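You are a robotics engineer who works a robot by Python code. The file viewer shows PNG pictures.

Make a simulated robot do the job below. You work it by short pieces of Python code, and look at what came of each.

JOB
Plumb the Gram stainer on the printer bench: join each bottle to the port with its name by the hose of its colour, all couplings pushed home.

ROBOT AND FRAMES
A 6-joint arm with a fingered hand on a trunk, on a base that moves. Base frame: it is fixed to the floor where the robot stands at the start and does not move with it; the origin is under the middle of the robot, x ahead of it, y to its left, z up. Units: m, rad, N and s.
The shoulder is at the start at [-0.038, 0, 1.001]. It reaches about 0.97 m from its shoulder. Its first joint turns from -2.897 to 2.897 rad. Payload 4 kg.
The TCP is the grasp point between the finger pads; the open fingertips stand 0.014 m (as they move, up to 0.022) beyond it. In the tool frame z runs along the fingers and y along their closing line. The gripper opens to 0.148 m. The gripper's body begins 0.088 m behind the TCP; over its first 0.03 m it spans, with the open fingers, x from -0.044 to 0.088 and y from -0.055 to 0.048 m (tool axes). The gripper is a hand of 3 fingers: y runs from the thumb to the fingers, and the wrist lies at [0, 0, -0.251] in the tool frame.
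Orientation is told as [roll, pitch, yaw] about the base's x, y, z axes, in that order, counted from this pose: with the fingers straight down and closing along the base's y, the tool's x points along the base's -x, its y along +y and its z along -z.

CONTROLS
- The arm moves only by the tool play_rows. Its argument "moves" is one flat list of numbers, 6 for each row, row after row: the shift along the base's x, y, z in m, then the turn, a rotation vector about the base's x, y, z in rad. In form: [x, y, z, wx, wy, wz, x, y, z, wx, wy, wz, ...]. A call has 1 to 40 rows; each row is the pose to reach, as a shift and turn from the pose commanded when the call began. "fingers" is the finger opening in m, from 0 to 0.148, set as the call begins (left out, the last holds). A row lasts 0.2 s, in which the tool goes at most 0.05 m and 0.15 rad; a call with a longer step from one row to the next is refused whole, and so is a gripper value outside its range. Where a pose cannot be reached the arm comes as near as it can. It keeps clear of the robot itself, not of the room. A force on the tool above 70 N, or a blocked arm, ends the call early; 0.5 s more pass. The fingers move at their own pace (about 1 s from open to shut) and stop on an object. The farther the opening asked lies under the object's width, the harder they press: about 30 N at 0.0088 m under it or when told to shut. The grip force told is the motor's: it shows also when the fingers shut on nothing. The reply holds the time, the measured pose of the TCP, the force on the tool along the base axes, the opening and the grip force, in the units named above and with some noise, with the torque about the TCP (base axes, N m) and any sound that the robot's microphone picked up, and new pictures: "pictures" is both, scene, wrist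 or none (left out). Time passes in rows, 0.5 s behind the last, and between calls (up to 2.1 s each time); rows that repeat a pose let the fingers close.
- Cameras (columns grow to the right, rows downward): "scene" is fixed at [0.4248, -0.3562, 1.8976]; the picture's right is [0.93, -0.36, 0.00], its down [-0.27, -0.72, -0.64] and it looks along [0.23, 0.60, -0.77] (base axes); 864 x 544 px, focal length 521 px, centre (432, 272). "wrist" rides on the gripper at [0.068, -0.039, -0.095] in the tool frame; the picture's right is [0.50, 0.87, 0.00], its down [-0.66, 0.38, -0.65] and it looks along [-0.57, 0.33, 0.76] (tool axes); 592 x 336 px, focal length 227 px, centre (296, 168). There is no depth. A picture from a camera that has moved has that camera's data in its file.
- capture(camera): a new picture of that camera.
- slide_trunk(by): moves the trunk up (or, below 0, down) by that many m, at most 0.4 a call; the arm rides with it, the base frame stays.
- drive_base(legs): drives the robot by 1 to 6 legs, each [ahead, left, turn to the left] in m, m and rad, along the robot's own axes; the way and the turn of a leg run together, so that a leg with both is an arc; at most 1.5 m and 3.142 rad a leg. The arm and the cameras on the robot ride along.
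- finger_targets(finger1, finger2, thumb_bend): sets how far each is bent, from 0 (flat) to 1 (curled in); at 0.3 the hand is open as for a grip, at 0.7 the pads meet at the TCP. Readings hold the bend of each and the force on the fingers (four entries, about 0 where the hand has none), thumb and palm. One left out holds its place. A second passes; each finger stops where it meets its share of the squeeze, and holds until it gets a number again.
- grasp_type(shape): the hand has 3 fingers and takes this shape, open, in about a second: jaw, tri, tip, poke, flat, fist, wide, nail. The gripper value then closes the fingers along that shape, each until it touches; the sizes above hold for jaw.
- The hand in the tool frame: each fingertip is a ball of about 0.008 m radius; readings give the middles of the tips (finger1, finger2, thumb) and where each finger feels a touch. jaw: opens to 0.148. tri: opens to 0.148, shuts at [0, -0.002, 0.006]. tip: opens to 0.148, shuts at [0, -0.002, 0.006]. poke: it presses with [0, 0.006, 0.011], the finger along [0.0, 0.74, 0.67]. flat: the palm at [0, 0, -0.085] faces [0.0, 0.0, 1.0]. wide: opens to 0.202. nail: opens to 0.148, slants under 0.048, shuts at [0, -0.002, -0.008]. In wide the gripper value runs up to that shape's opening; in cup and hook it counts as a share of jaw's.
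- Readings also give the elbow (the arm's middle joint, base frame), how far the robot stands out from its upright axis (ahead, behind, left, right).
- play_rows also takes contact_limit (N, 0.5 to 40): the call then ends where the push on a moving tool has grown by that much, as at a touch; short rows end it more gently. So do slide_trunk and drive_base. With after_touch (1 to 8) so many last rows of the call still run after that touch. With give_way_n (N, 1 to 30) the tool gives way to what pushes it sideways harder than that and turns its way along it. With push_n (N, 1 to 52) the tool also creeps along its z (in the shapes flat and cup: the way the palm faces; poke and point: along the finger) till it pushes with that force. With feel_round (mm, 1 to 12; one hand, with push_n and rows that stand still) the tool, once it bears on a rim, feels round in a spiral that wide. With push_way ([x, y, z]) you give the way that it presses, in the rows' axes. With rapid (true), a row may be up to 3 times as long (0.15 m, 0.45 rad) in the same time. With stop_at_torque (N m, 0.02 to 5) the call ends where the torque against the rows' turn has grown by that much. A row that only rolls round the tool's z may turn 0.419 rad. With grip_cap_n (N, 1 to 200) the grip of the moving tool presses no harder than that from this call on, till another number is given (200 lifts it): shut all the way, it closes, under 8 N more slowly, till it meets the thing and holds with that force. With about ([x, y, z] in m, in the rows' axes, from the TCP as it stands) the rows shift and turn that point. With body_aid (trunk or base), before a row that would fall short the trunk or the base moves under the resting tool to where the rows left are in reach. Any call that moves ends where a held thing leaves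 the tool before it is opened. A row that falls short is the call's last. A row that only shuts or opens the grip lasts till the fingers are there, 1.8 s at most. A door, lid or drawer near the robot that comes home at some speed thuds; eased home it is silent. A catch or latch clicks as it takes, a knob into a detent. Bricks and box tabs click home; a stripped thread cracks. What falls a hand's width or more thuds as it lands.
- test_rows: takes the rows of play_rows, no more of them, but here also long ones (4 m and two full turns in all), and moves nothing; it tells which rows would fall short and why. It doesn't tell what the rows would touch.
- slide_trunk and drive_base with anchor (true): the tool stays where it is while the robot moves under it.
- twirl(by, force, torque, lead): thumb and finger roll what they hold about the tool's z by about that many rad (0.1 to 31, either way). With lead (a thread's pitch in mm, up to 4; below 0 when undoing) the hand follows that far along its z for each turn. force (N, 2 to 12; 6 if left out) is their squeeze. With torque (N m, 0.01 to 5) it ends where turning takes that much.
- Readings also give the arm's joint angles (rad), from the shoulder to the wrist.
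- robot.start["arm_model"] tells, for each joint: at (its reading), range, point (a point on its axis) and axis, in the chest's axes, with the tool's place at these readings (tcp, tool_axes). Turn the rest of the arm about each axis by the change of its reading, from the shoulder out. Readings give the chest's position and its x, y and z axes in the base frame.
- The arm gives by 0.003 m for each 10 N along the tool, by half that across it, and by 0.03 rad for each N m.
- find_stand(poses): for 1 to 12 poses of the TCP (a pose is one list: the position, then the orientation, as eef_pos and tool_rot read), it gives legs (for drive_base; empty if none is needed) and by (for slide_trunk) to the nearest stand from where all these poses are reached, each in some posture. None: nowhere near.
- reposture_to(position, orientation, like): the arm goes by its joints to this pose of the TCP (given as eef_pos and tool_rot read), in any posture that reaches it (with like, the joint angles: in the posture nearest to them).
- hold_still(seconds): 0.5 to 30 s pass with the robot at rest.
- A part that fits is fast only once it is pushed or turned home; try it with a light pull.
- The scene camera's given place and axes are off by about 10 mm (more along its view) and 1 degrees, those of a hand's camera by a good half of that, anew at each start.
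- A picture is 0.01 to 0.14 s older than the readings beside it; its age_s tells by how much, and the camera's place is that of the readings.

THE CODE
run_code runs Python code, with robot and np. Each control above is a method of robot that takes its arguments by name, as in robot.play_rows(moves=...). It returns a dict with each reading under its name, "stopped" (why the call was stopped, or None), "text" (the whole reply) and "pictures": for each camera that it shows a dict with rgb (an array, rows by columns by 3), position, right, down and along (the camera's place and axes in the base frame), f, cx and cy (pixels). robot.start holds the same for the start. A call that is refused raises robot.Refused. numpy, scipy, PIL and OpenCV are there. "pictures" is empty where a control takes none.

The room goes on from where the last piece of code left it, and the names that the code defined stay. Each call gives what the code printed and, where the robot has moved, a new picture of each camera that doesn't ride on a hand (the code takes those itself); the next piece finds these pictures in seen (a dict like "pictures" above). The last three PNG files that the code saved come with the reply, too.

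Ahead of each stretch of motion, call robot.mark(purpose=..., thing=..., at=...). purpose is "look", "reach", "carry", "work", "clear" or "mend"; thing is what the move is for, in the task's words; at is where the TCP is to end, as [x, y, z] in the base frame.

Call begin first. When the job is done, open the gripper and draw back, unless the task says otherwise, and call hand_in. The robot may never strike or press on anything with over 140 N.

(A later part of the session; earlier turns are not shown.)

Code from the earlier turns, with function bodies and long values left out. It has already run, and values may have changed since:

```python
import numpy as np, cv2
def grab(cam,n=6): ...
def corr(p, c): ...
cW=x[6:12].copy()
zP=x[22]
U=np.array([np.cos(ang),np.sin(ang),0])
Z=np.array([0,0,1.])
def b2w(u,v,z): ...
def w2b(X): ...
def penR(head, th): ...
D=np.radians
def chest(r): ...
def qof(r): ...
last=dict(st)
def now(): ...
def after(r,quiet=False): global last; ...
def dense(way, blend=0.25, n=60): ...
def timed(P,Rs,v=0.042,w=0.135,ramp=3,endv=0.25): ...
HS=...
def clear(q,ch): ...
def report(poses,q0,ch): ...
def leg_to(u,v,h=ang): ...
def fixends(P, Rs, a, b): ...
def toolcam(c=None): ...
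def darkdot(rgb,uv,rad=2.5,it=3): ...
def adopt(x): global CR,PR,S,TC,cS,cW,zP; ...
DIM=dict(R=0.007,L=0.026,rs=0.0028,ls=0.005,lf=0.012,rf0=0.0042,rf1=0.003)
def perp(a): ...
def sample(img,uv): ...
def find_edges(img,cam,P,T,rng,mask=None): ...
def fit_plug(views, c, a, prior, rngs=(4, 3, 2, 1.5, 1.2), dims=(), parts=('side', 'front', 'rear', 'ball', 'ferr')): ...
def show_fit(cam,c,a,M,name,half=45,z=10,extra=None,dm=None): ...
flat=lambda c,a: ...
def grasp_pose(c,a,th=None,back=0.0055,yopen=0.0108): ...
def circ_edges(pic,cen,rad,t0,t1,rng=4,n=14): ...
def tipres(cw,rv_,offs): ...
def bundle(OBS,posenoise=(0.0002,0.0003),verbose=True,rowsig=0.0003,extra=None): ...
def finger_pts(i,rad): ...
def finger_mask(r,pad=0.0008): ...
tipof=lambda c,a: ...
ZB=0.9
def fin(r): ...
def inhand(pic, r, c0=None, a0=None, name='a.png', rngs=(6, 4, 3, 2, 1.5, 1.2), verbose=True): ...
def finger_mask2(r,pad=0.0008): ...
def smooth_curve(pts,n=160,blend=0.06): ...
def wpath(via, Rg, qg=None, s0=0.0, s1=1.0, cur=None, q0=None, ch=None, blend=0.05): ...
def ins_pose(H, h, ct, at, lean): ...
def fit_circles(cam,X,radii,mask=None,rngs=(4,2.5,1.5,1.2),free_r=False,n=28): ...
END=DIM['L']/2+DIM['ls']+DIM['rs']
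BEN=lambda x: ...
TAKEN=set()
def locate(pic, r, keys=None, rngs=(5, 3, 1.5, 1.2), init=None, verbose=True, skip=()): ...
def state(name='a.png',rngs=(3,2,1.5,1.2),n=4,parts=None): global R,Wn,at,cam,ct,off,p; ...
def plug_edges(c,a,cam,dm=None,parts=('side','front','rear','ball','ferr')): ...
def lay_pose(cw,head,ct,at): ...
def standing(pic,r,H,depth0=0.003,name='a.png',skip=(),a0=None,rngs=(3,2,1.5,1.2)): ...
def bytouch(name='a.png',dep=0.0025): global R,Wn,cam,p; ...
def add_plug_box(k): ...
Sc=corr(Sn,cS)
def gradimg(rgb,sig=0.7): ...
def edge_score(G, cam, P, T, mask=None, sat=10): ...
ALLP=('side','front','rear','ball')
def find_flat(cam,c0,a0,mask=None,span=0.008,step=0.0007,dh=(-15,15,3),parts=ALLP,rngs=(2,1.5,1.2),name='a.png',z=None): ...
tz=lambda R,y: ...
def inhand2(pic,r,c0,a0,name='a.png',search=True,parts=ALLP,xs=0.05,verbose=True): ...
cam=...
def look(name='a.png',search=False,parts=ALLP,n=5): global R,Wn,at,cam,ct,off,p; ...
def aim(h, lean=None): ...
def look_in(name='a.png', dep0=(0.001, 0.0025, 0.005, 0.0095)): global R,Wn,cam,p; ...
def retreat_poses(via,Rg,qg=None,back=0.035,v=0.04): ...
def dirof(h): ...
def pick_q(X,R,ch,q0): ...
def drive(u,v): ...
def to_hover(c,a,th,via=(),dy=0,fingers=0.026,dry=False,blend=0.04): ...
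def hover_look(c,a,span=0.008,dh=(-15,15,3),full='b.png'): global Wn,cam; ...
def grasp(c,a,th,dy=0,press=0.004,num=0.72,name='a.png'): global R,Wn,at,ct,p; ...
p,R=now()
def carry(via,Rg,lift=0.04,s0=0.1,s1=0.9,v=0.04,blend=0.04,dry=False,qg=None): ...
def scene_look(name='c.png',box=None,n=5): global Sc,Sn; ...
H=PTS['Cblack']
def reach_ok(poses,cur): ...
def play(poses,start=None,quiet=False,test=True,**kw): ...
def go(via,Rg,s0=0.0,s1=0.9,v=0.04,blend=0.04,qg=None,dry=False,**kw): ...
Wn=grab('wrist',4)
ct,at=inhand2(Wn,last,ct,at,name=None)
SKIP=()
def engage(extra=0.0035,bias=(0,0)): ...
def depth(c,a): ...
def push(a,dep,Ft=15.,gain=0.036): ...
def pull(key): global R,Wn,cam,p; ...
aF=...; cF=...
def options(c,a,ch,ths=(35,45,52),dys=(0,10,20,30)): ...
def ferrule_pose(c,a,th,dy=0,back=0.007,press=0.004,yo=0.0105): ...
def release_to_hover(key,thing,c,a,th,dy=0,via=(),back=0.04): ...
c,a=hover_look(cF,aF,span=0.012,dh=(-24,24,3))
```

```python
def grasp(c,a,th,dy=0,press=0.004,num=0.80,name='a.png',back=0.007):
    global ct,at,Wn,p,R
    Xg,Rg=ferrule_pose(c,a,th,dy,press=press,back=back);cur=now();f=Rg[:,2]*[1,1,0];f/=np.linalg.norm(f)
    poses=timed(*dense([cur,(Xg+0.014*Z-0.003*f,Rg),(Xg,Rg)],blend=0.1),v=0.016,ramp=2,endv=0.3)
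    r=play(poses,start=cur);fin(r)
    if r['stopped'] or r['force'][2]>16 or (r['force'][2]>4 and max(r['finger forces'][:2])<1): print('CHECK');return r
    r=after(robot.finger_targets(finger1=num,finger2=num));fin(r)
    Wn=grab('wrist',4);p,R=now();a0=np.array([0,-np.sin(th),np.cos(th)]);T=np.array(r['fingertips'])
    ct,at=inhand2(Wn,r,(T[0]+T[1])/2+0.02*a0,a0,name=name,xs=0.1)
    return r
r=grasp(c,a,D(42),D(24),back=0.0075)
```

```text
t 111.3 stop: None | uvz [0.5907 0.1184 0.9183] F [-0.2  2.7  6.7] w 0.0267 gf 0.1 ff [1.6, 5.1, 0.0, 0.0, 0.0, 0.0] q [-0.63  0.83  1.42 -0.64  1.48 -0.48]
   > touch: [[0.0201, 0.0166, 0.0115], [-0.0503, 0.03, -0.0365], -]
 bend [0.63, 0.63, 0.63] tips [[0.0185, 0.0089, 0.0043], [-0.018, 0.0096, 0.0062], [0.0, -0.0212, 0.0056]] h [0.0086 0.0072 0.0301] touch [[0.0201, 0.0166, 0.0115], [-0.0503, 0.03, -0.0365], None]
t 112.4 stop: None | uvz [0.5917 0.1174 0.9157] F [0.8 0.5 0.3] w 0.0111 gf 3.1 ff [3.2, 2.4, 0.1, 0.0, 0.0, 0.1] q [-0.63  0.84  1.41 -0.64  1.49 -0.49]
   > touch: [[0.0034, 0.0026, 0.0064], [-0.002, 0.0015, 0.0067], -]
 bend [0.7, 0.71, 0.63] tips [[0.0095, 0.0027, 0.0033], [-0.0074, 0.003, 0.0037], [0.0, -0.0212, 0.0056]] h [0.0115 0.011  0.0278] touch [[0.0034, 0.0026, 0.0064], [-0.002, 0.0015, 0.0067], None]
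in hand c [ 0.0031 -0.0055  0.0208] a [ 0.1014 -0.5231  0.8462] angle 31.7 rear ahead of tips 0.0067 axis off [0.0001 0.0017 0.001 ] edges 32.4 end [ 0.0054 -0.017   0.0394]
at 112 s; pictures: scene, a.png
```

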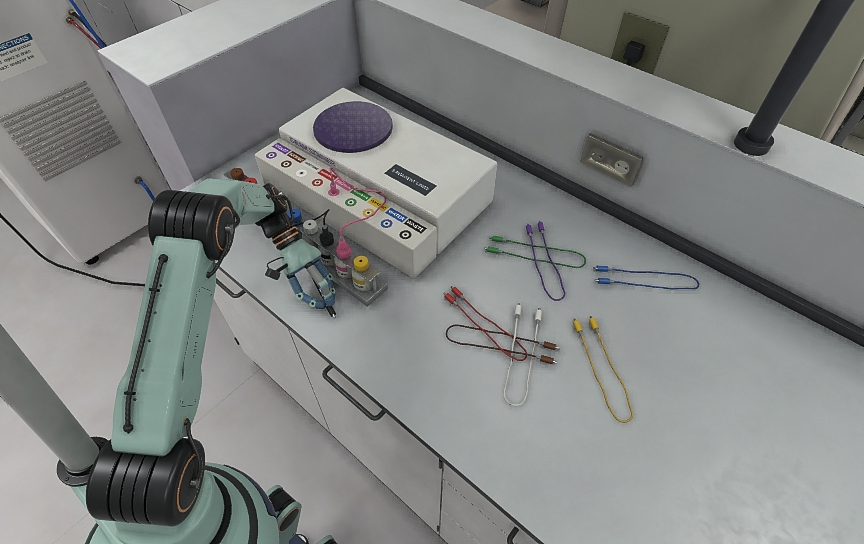

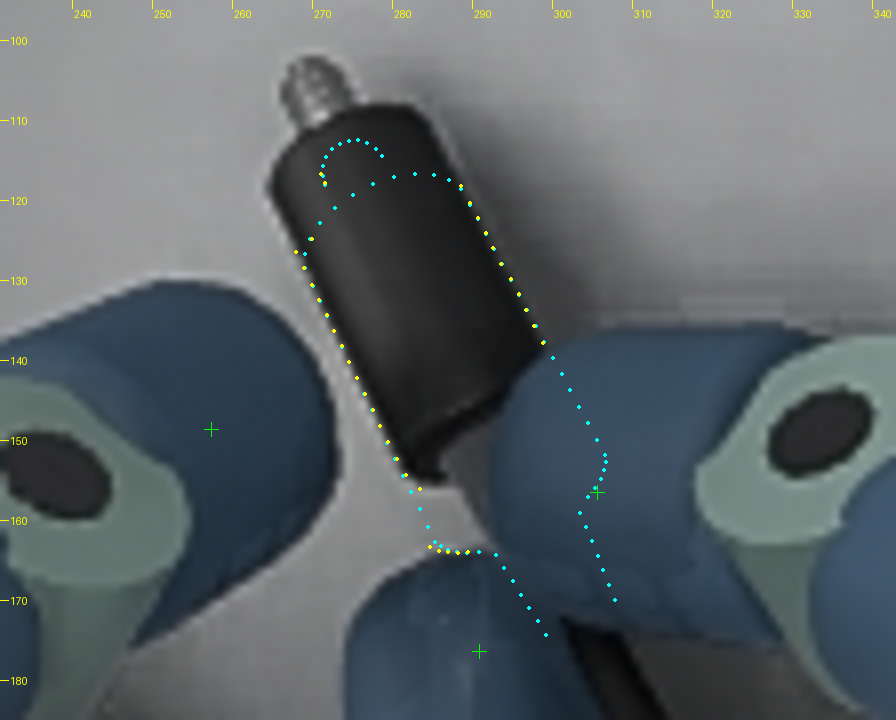

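```python
HS+=[((0.040,0.023,-0.041),0.012),((-0.040,0.023,-0.041),0.012),((0,-0.047,-0.041),0.012)]
c,a=find_flat(corr(Wn,cW),(p+R@(ct+0.006*at))*[1,1,0]+zP*Z,dirof(-110),finger_mask2(last),span=0.005,dh=(-12,12,3))
ct,at=inhand2(Wn,last,R.T@(c-p),R.T@a,name='b.png',xs=0.2,search=False)
options(c,a,chest(last),ths=(42,48),dys=(0,10,20))
```

```text
flat: uvz [0.5837 0.0939 0.9065] head -110.2 tilt -0.02 score 55/67
in hand c [ 0.0051 -0.0095  0.0243] a [ 0.1809 -0.594   0.7839] angle 37.2 rear ahead of tips 0.0119 axis off [-0.0004  0.0021  0.0017] edges 59.0 end [ 0.0091 -0.0226  0.0415]
42 0 (array([-0.58,  0.9 ,  1.27, -0.52,  1.6 , -0.42]), array([-0.005,  2.   ])) [-0.015  2.   ]
42 10 (array([-0.62,  0.85,  1.38, -0.61,  1.51, -0.48]), array([0.006, 9.   ])) [0.003 2.   ]
42 20 (array([-0.65,  0.8 ,  1.5 , -0.71,  1.41, -0.52]), array([0.012, 9.   ])) [0.018 9.   ]
48 0 (array([-0.56,  0.83,  1.36, -0.48,  1.49, -0.43]), array([-0.003,  2.   ])) [-0.006  2.   ]
48 10 (array([-0.6 ,  0.79,  1.45, -0.57,  1.41, -0.49]), array([0.01, 2.  ])) [0.006 9.   ]
48 20 (array([-0.63,  0.74,  1.56, -0.67,  1.31, -0.54]), array([0.015, 9.   ])) [0.018 9.   ]
at 112 s; pictures: a.png, b.png
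```

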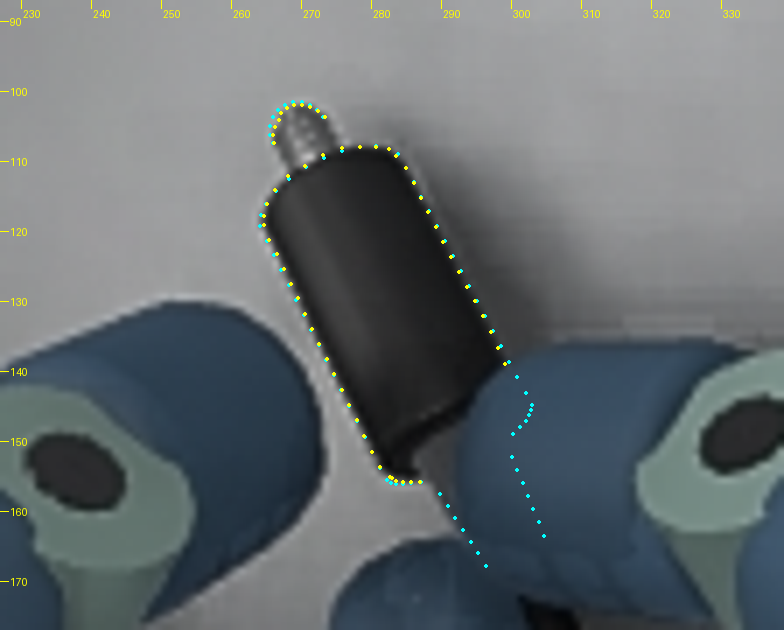

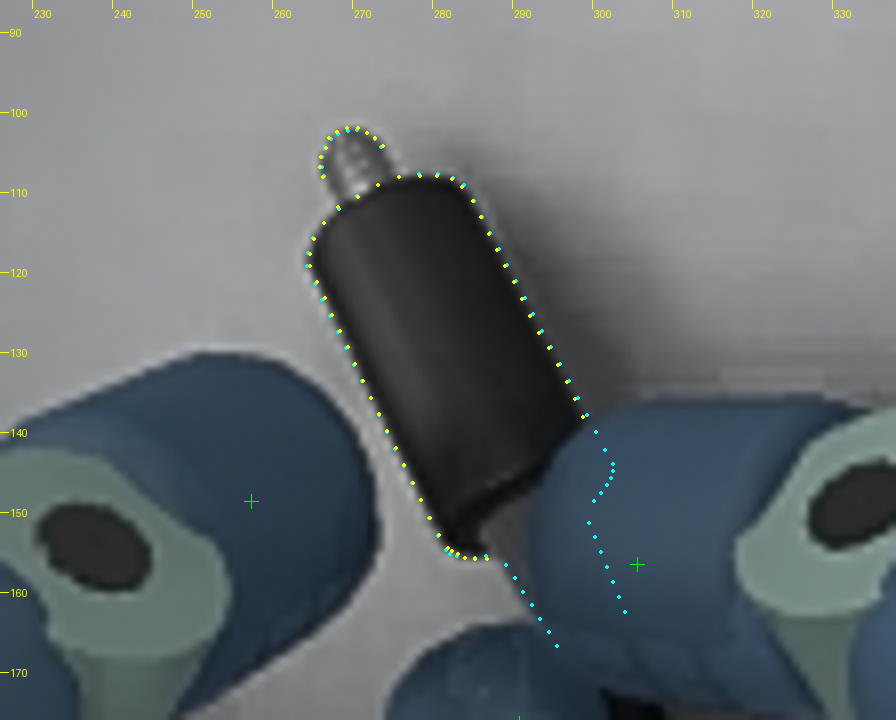

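```python
robot.mark(purpose='mend',thing='black hose, second coupling: grip nearer the shoulder',at=(p-0.02*U).tolist())
r=after(robot.play_rows(moves=np.ravel([np.r_[-0.008*U+0.001*Z,0,0,0],np.r_[-0.017*U+0.001*Z,0,0,0],np.r_[-0.02*U+0.001*Z,0,0,0]]).tolist()))
r=after(robot.finger_targets(finger1=0.655,finger2=0.655));fin(r)
c,a=hover_look(c-0.02*U,a,span=0.006,full=None);p,R=now()
d=w2b(R[:,2]);dy=np.arctan2(d[1],d[0])-np.arctan2(w2b(a)[1],w2b(a)[0]);print('yaw off',np.degrees(dy))
Xg,Rg=ferrule_pose(c,a,D(42),0.3*dy);print(w2b(Xg-p),clear(pick_q(Xg,Rg,chest(last),qof(last)),chest(last)))
```

```text
t 113.3 stop: None | uvz [0.5717 0.1192 0.9168] F [-0.5 -0.4 -0.4] w 0.0111 gf 2.9 ff [3.1, 2.3, 0.1, 0.0, 0.0, 0.0] q [-0.65  0.8   1.49 -0.63  1.46 -0.45]
   > touch: [[0.0049, 0.0031, 0.0061], [-0.001, 0.0023, 0.0069], -]
t 114.6 stop: None | uvz [0.5714 0.1187 0.9173] F [0.  0.9 3.2] w 0.0158 gf 1.8 ff [1.3, 2.7, 0.1, 0.0, 0.0, 0.0] q [-0.65  0.8   1.49 -0.63  1.47 -0.45]
   > touch: [[0.0078, 0.0092, 0.0133], [-0.0095, 0.0101, 0.0148], -]
 bend [0.66, 0.66, 0.63] tips [[0.0122, 0.0078, 0.0064], [-0.0142, 0.0072, 0.0066], [0.0, -0.0212, 0.0056]] h [0.0072 0.0075 0.0293] touch [[0.0078, 0.0092, 0.0133], [-0.0095, 0.0101, 0.0148], None]
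flat: uvz [0.5648 0.1009 0.9067] head -120.7 tilt 0.00 score 22/67
yaw off 23.489764531689165
[ 0.0047  0.0012 -0.0009] (np.float64(0.0030784970635388265), 5)
at 115 s; pictures: scene, a.png
```

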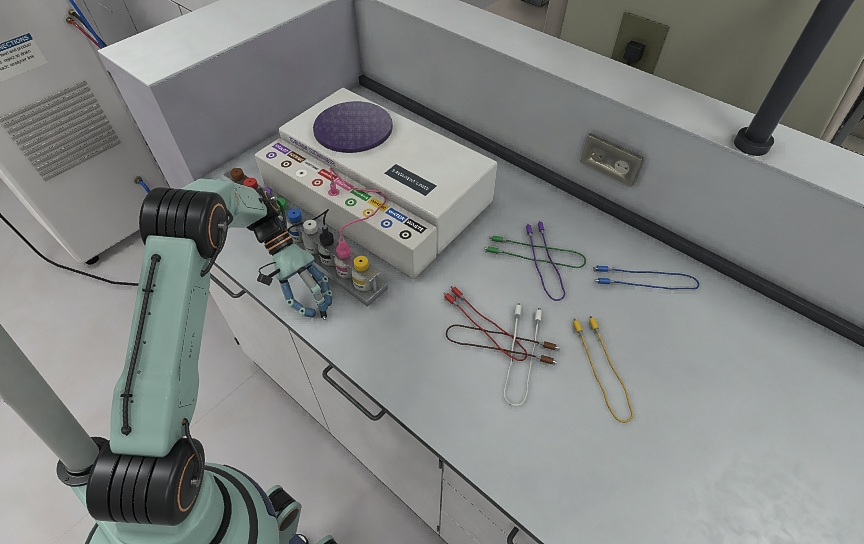

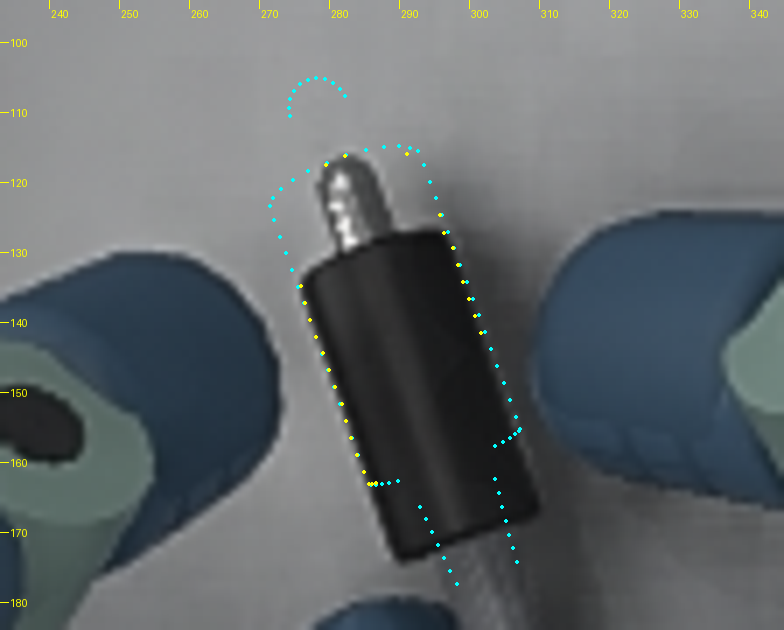

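```python
c,a=hover_look(c-0.007*a,a,span=0.008,full='b.png');p,R=now()
options(c,a,chest(last),ths=(42,48,52),dys=(5,10,15,20))
scene_look(box=dict(u0=0.47,u1=0.9,v0=-0.05,v1=0.45,res=0.0005))
```

```text
flat: uvz [0.5686 0.1071 0.9066] head -121.1 tilt -0.00 score 52/67
42 5 (array([-0.57,  0.92,  1.23, -0.45,  1.65, -0.36]), array([-0.003,  5.   ])) [-0.014  2.   ]
42 10 (array([-0.6 ,  0.9 ,  1.28, -0.49,  1.61, -0.39]), array([0.004, 5.   ])) [-0.005  2.   ]
42 15 (array([-0.62,  0.87,  1.33, -0.54,  1.57, -0.42]), array([0.012, 9.   ])) [0.004 2.   ]
42 20 (array([-0.64,  0.85,  1.38, -0.58,  1.53, -0.45]), array([0.013, 9.   ])) [0.013 2.   ]
48 5 (array([-0.56,  0.84,  1.32, -0.42,  1.53, -0.36]), array([0.002, 2.   ])) [-0.005  2.   ]
48 10 (array([-0.58,  0.82,  1.37, -0.46,  1.5 , -0.4 ]), array([0.008, 2.   ])) [0.001 2.   ]
48 15 (array([-0.6 ,  0.81,  1.41, -0.5 ,  1.46, -0.43]), array([0.014, 2.   ])) [0.009 2.   ]
48 20 (array([-0.62,  0.79,  1.46, -0.55,  1.42, -0.46]), array([0.017, 9.   ])) [0.017 2.   ]
52 5 (array([-0.55,  0.8 ,  1.39, -0.4 ,  1.45, -0.37]), array([0.004, 2.   ])) [0.002 2.   ]
52 10 (array([-0.57,  0.78,  1.42, -0.44,  1.42, -0.4 ]), array([0.01, 2.  ])) [0.007 2.   ]
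52 15 (array([-0.59,  0.76,  1.46, -0.48,  1.38, -0.44]), array([0.015, 2.   ])) [0.012 9.   ]
52 20 (array([-0.6 ,  0.74,  1.51, -0.53,  1.34, -0.48]), array([0.019, 9.   ])) [0.018 9.   ]
at 115 s; pictures: a.png, b.png, c.png
```

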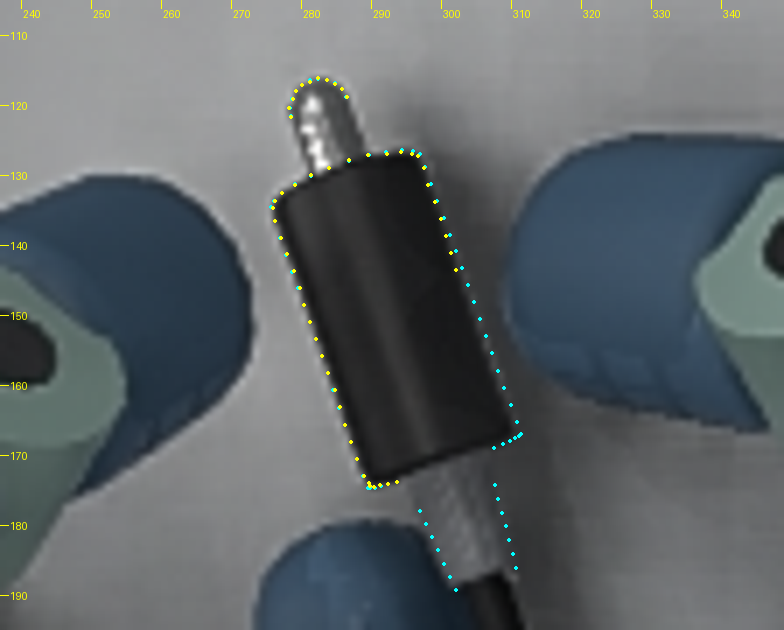

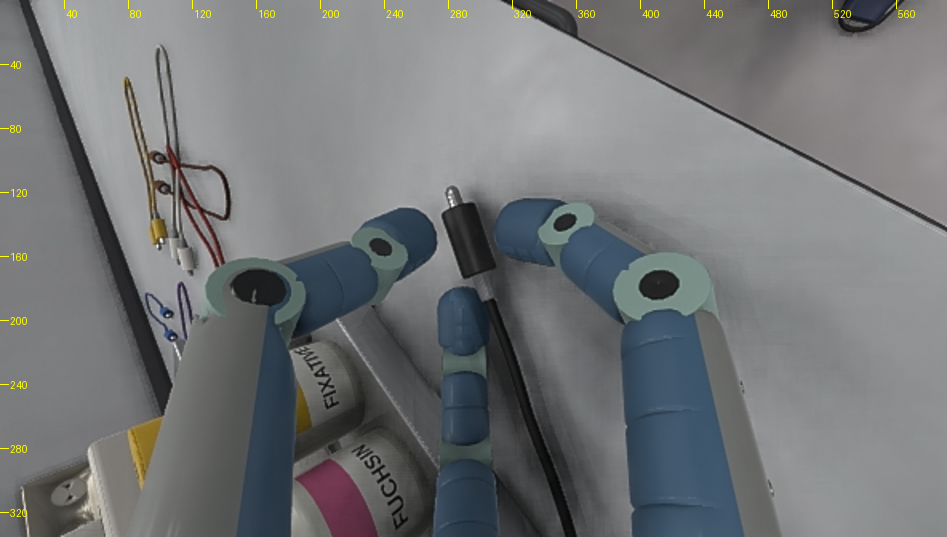

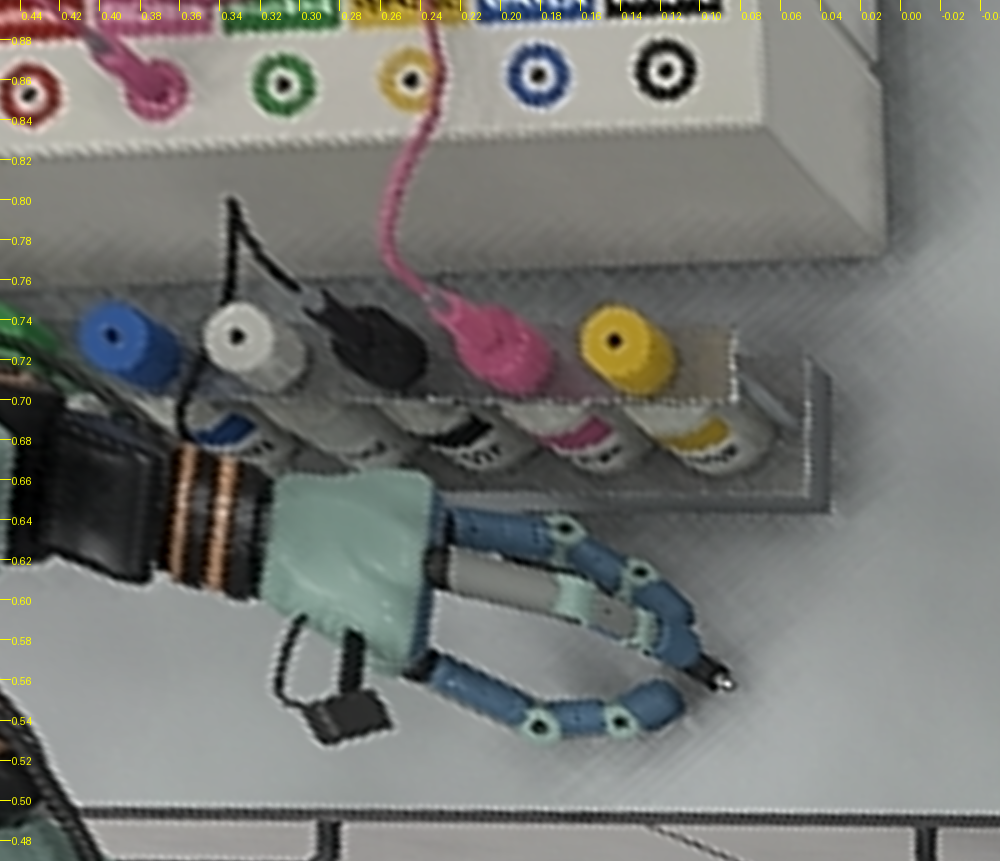

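```python
def pinch(th,num=0.80,name='a.png'):
    global ct,at,Wn,p,R
    r=after(robot.finger_targets(finger1=num,finger2=num));fin(r)
    Wn=grab('wrist',4);p,R=now();ct,at=inhand3(Wn,r,th,name=name);return r
def inhand3(pic,r,th,name='a.png',parts=ALLP,dth=14,dyaw=12):
    # wide search of the coupling in the pinch
    cam=toolcam();cam['rgb']=pic['rgb'];T=np.array(r['fingertips']);mid=(T[0]+T[1])/2;mk=finger_mask2(r);G=gradimg(cam['rgb']);best=None;ex=np.array([1.,0,0])
    for t in th+np.radians(np.arange(-dth,dth+.1,2)):
        for yw in np.radians(np.arange(-dyaw,dyaw+.1,6)):
            a=np.array([np.sin(yw),-np.sin(t)*np.cos(yw),np.cos(t)*np.cos(yw)]);e=np.cross(a,ex);P,Tn,_=plug_edges(mid+0.02*a,a,cam,parts=parts)
            O=np.array([s*a+k*e for s in np.arange(-0.005,0.0081,0.0008) for k in np.arange(-0.003,0.0051,0.0008)])
            s=edge_score(G,cam,P[None]+O[:,None],Tn[None],mk)-0.5*(yw/0.1)**2;i=s.argmax()
            if best is None or s[i]>best[0]: best=(s[i],mid+0.02*a+O[i],a)
    return inhand2(pic,r,best[1],best[2],name=name,search=False,parts=parts,xs=0.08)
Xg,Rg=ferrule_pose(c,a,D(47),D(12),back=0.0065);cur=now()
poses=[(cur[0]+0.005*Z,cur[1])]+timed(*dense([(cur[0]+0.005*Z,cur[1]),(Xg+0.009*Z,Rg),(Xg,Rg)],blend=0.08),v=0.01,w=0.1,ramp=1,endv=0.4)
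report(poses,qof(last),chest(last))
r=play(poses,start=cur,fingers=0.026);fin(r)
c,a=hover_look(c,a,span=0.005,full=None);print('to go',w2b(ferrule_pose(c,a,D(47),D(12),back=0.0065)[0]-now()[0]))
```

```text
rows 5 err 0.0000 margin [2.21 1.23 1.09 2.24 0.5  2.55] min|j6| 1.48 maxstep 0.05 clear 0.010 (part 2,row 4) qend [-0.59  0.83  1.37 -0.48  1.5  -0.41]
t 116.9 stop: None | uvz [0.5792 0.1238 0.9173] F [0.1 0.5 4.4] w 0.027 gf 0.0 ff [2.5, 2.7, 0.0, 0.0, 0.1, 0.0] q [-0.59  0.82  1.38 -0.48  1.5  -0.41]
   > touch: [[0.0141, 0.0113, 0.0145], [-0.0146, 0.0107, 0.0137], -]
 bend [0.64, 0.64, 0.63] tips [[0.018, 0.0076, 0.0051], [-0.0192, 0.0081, 0.0049], [0.0, -0.0212, 0.0056]] h [0.0084 0.0081 0.0276] touch [[0.0141, 0.0113, 0.0145], [-0.0146, 0.0107, 0.0137], None]
flat: uvz [0.5689 0.1052 0.9066] head -121.4 tilt 0.01 score 62/67
to go [ 0.0003 -0.0003 -0.0012]
at 117 s; pictures: scene, a.png
```

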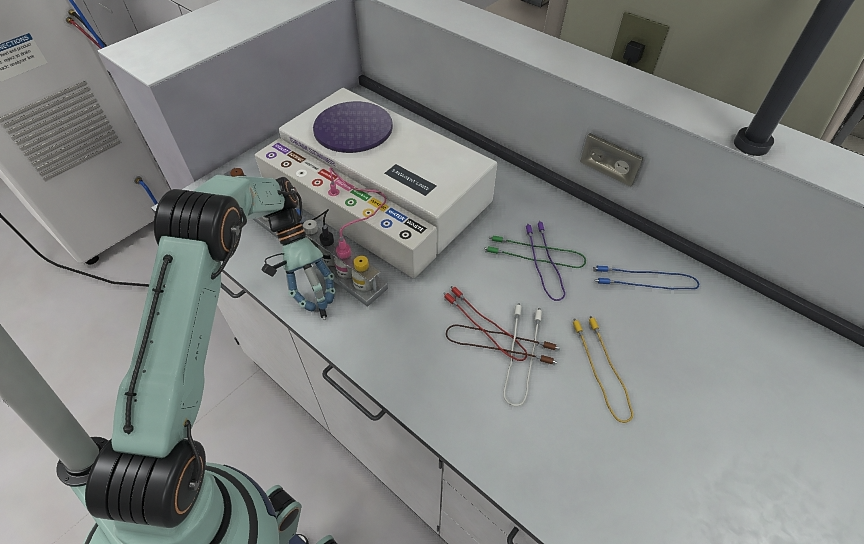

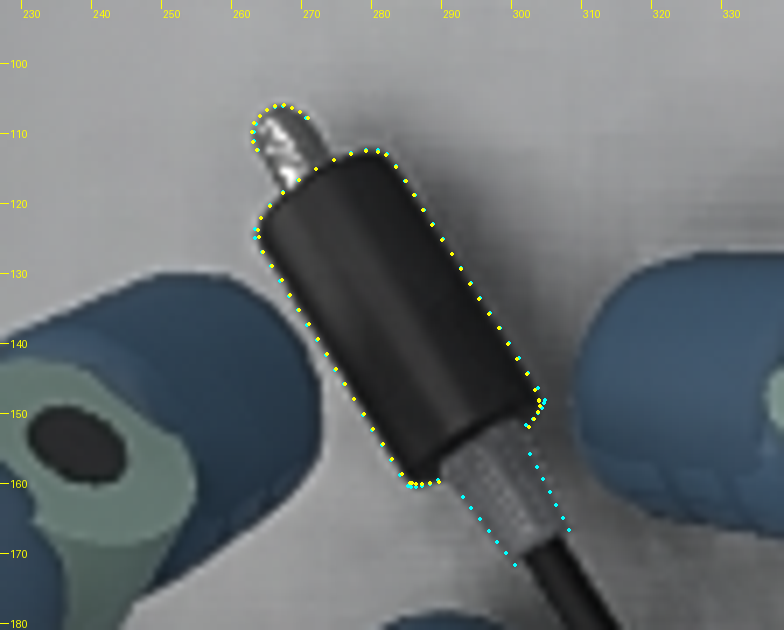

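```python
r=pinch(D(45))
```

```text
t 118.2 stop: None | uvz [0.5776 0.1232 0.9165] F [ 0.2 -0.   0.6] w 0.0107 gf 3.7 ff [3.0, 2.8, 0.1, 0.0, 0.1, 0.1] q [-0.59  0.82  1.39 -0.48  1.49 -0.41]
   > touch: [[0.0034, 0.0034, 0.0068], [-0.002, 0.0028, 0.0071], -]
 bend [0.7, 0.71, 0.63] tips [[0.0081, 0.003, 0.0041], [-0.0075, 0.0016, 0.0025], [0.0, -0.0212, 0.0056]] h [0.0115 0.0136 0.0268] touch [[0.0034, 0.0034, 0.0068], [-0.002, 0.0028, 0.0071], None]
in hand c [ 0.0027 -0.0106  0.0228] a [ 0.1116 -0.6851  0.7198] angle 43.6 rear ahead of tips 0.0106 axis off [-0.0002  0.0029  0.0028] edges 52.0 end [ 0.0051 -0.0257  0.0386]
at 118 s; pictures: scene, a.png
```

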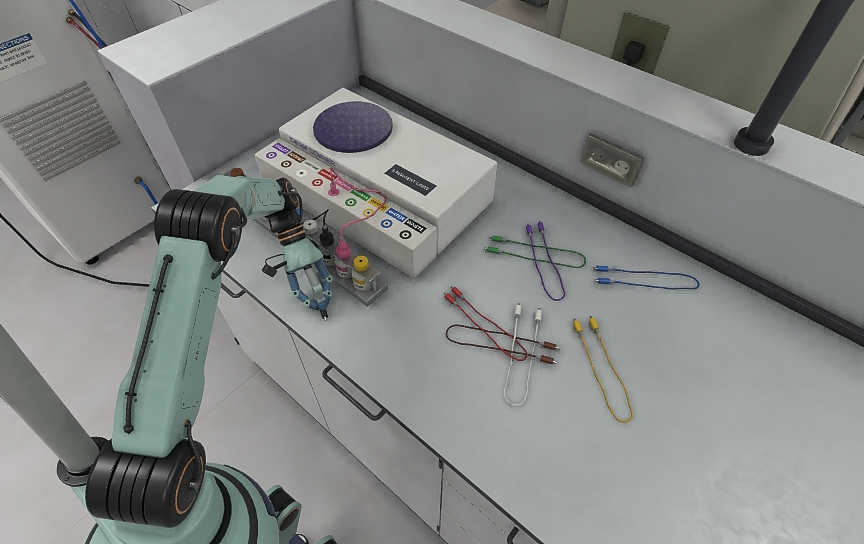

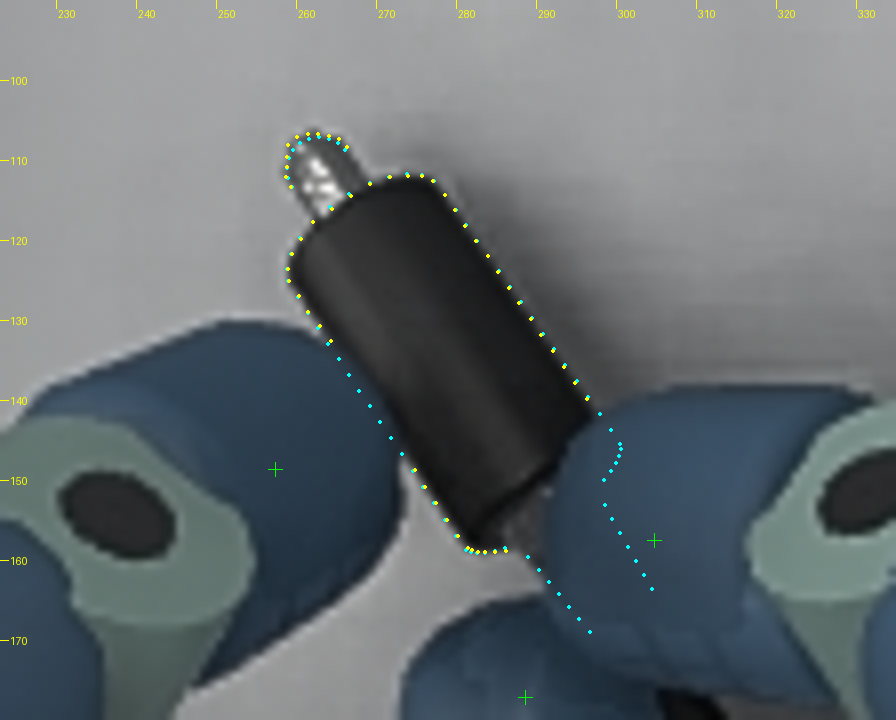

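```python
r=after(robot.play_rows(moves=[0,0,-0.001,0,0,0]*2,fingers=0.026));fin(r)
c,a=hover_look(c,a,span=0.008,full=None);tg=ferrule_pose(c,a,D(47),D(12),back=0.0065)[0]-now()[0];print('to go',w2b(tg))
if np.linalg.norm(tg[:2])<0.0022: r=pinch(D(45),num=0.72,name='b.png')
```

```text
t 119.1 stop: None | uvz [0.5784 0.1227 0.9175] F [-0.   0.1  8.3] w 0.0285 gf 0.1 ff [4.1, 3.9, 0.0, 0.1, 0.0, 0.1] q [-0.59  0.82  1.38 -0.48  1.5  -0.41]
   > touch: [[0.0152, 0.0121, 0.0135], [-0.0164, 0.0134, 0.0126], -]
 bend [0.64, 0.64, 0.63] tips [[0.0174, 0.0086, 0.0053], [-0.0175, 0.0086, 0.0043], [0.0, -0.0212, 0.0056]] h [0.0078 0.0084 0.0278] touch [[0.0152, 0.0121, 0.0135], [-0.0164, 0.0134, 0.0126], None]
flat: uvz [0.5701 0.103  0.9067] head -121.5 tilt -0.00 score 57/67
to go [ 0.0023 -0.0013 -0.0014]
at 119 s; pictures: scene, a.png
```

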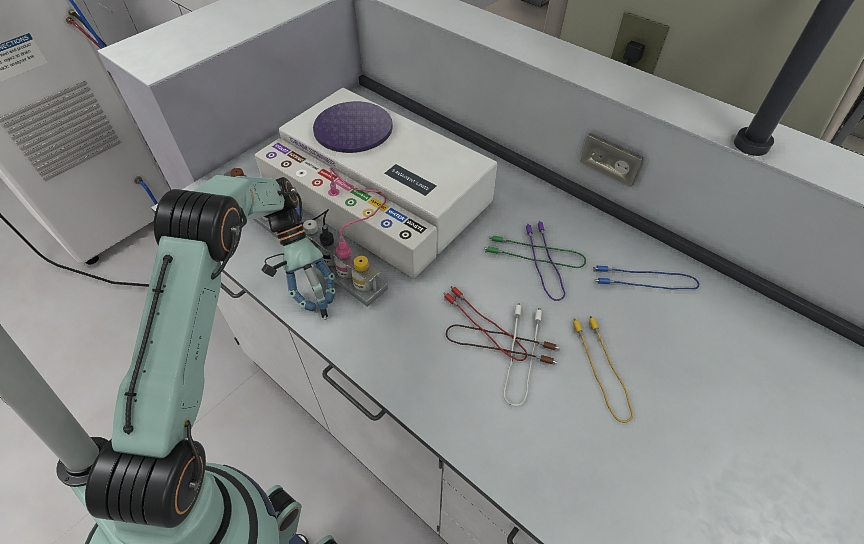

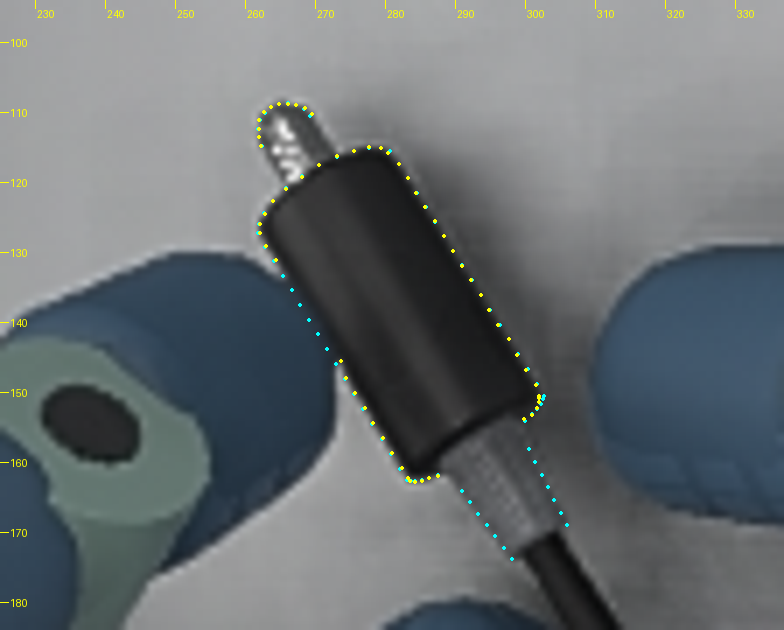

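```python
r=pinch(D(45),num=0.72)
```

```text
t 120.0 stop: None | uvz [0.5787 0.1256 0.917 ] F [0.4 1.5 6.9] w 0.0127 gf 3.7 ff [3.3, 3.3, 0.1, 0.1, 0.0, 0.0] q [-0.59  0.82  1.38 -0.48  1.5  -0.41]
   > touch: [[0.0082, 0.0073, 0.0174], [-0.0068, 0.008, 0.017], -]
 bend [0.67, 0.67, 0.63] tips [[0.011, 0.0038, 0.0075], [-0.0106, 0.0048, 0.0073], [0.0, -0.0212, 0.0056]] h [0.009  0.0084 0.0273] touch [[0.0082, 0.0073, 0.0174], [-0.0068, 0.008, 0.017], None]
in hand c [ 0.0027 -0.0105  0.0239] a [ 0.1308 -0.7061  0.6959] angle 45.4 rear ahead of tips 0.0098 axis off [-0.0004  0.0009  0.001 ] edges 52.0 end [ 0.0056 -0.026   0.0392]
at 120 s; pictures: scene, a.png
```

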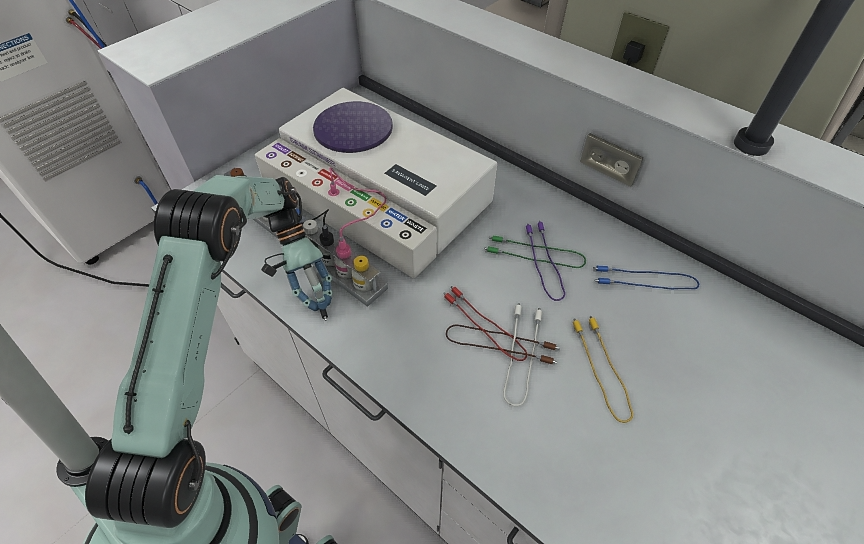

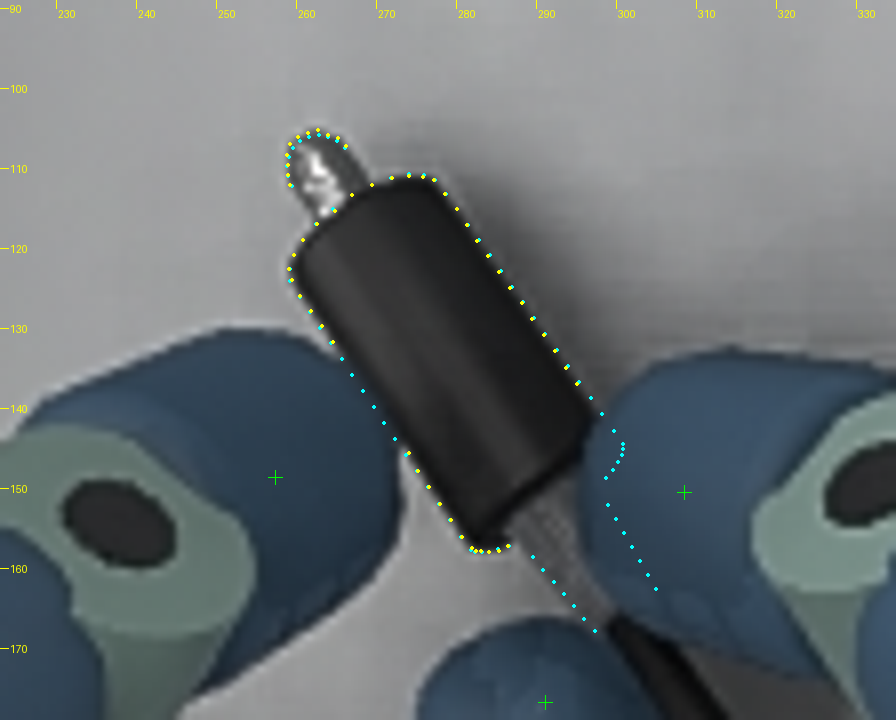

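```python
r=pinch(D(45),num=0.85)
```

```text
t 120.9 stop: None | uvz [0.5774 0.1239 0.9139] F [-0.1 -0.2 -0.7] w 0.0096 gf 3.7 ff [4.2, 3.9, 0.0, 0.0, 0.1, 0.1] q [-0.59  0.82  1.38 -0.48  1.49 -0.41]
   > touch: [[0.0032, 0.0019, 0.0082], [-0.0029, 0.0041, 0.0077], -]
 bend [0.7, 0.7, 0.63] tips [[0.0088, 0.0018, 0.0053], [-0.0079, 0.0022, 0.0052], [0.0, -0.0212, 0.0056]] h [0.0088 0.0085 0.0242] touch [[0.0032, 0.0019, 0.0082], [-0.0029, 0.0041, 0.0077], None]
in hand c [ 0.0014 -0.0126  0.0222] a [ 0.0648 -0.6945  0.7166] angle 44.1 rear ahead of tips 0.0099 axis off [-0.0005  0.0009  0.0009] edges 46.0 end [ 0.0028 -0.0279  0.038 ]
at 121 s; pictures: scene, a.png
```

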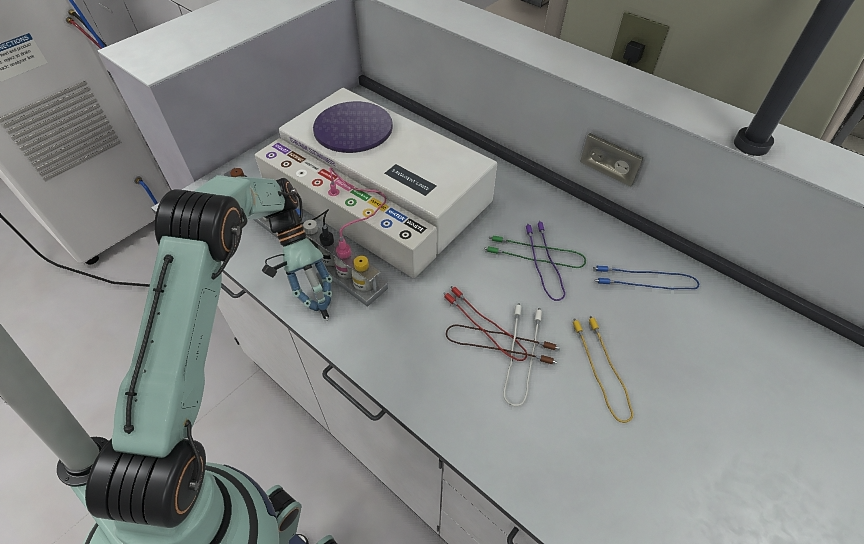

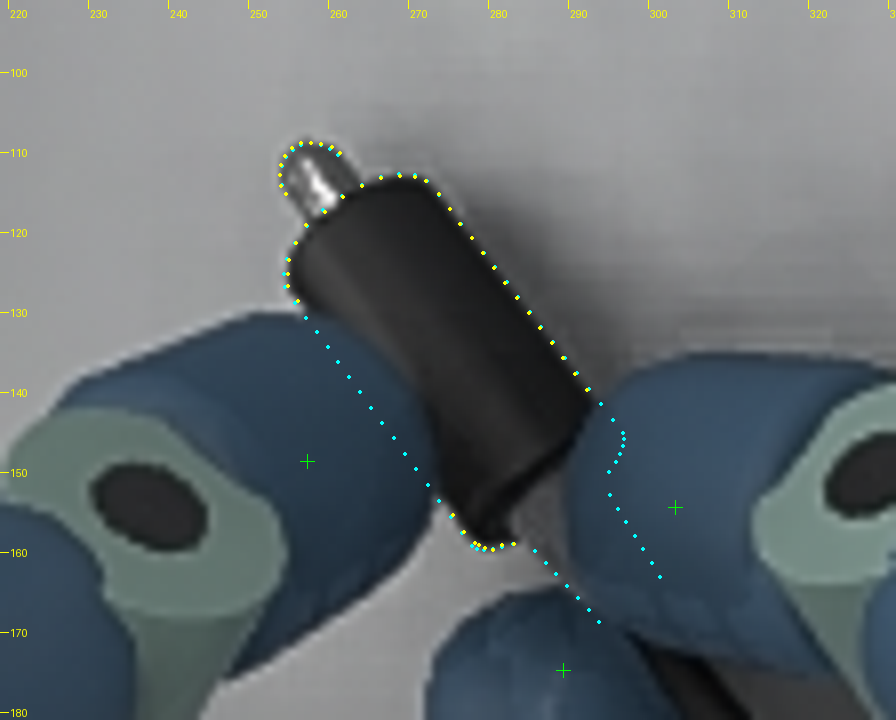

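```python
import inspect, types
names=[k for k,v in list(globals().items()) if isinstance(v,types.FunctionType)]
print(names)
ok=0
for k in names:
    try:
        inspect.getsource(globals()[k]); ok+=1
    except Exception as e:
        pass
print(ok,len(names))
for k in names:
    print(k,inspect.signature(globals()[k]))
```

```text
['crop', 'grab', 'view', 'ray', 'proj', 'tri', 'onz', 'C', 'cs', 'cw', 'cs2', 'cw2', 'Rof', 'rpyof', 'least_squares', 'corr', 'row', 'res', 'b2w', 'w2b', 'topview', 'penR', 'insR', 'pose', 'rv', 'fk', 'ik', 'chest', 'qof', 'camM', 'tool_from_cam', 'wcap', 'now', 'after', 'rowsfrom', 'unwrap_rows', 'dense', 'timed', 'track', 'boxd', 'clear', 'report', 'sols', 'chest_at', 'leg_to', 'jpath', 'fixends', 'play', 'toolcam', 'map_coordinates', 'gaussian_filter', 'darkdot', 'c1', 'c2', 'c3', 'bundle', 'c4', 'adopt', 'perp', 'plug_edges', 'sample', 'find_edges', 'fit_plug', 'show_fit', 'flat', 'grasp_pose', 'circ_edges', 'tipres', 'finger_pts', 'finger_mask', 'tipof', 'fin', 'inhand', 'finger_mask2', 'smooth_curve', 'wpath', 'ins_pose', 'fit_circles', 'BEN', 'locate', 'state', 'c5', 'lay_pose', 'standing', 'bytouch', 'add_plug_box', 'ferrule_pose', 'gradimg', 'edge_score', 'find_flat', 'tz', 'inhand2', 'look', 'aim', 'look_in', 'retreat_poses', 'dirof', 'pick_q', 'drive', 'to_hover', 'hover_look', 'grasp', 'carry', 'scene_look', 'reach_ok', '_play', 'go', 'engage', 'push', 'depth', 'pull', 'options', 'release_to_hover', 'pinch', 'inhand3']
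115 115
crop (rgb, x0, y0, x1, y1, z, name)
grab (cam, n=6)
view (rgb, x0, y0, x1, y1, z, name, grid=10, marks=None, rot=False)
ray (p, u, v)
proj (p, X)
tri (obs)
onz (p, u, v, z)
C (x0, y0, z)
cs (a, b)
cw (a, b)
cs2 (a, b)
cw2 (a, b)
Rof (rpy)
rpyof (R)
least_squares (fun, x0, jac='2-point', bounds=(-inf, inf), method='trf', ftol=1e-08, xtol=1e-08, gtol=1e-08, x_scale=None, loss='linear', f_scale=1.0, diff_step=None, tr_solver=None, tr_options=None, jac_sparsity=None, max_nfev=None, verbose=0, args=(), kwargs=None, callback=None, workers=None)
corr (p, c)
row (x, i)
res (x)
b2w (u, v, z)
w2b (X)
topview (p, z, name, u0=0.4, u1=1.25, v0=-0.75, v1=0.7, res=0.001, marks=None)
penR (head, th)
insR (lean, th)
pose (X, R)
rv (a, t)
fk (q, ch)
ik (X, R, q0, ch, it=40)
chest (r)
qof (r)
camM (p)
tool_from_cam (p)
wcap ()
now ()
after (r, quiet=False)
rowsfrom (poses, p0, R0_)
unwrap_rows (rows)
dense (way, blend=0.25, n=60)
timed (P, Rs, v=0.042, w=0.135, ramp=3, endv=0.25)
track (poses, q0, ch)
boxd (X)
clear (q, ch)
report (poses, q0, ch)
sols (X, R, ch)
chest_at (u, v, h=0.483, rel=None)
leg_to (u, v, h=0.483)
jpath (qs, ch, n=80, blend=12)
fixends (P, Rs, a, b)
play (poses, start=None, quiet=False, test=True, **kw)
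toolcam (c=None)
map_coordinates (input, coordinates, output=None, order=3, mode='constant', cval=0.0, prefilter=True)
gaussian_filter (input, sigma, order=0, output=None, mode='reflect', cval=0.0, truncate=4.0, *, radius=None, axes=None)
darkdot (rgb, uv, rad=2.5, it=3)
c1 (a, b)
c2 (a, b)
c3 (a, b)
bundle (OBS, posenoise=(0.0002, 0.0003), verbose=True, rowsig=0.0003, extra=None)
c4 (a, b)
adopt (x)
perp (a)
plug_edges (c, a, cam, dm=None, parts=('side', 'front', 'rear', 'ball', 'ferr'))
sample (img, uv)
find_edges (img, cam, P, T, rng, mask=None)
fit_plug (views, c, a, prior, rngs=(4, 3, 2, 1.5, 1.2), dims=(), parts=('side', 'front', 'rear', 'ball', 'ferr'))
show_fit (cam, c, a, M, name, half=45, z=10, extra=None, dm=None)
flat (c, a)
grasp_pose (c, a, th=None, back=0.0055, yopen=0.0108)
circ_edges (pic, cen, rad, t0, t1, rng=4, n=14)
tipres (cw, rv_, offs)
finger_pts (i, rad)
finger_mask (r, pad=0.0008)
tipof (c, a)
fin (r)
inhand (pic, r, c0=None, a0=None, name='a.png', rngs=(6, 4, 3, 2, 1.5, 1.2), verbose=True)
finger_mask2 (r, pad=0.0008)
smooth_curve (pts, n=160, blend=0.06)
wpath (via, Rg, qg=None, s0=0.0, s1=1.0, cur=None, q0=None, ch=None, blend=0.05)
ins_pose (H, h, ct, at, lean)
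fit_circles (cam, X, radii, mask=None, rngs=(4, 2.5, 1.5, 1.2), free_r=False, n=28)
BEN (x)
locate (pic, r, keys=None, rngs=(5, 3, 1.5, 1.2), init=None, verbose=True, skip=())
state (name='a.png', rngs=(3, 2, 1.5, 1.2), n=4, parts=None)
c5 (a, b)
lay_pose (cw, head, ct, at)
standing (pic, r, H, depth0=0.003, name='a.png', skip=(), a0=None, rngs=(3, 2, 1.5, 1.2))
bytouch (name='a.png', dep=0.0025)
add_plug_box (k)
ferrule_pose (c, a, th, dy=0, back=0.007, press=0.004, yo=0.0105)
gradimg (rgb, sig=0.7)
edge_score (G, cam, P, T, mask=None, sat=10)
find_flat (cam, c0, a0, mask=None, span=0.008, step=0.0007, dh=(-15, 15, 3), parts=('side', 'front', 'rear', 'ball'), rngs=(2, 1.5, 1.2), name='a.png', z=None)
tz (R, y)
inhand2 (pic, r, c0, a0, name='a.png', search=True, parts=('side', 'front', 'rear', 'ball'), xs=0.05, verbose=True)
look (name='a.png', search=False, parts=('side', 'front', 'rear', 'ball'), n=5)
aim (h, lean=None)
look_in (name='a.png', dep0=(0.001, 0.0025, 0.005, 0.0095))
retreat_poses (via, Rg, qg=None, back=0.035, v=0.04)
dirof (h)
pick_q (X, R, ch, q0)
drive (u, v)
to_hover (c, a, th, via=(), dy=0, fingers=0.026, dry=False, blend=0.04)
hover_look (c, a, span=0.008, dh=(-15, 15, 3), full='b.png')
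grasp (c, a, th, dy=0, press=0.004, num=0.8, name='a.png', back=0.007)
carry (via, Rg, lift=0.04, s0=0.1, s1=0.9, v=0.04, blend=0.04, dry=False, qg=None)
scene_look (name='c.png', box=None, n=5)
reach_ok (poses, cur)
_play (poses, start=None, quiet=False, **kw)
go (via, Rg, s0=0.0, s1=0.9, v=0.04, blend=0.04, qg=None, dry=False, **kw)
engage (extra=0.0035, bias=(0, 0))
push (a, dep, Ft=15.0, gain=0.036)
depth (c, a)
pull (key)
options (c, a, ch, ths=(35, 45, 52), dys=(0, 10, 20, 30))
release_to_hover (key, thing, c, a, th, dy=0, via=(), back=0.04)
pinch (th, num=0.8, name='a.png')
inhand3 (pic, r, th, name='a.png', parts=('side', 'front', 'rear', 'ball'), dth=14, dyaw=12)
at 121 s; pictures: none, as the robot has not moved
```

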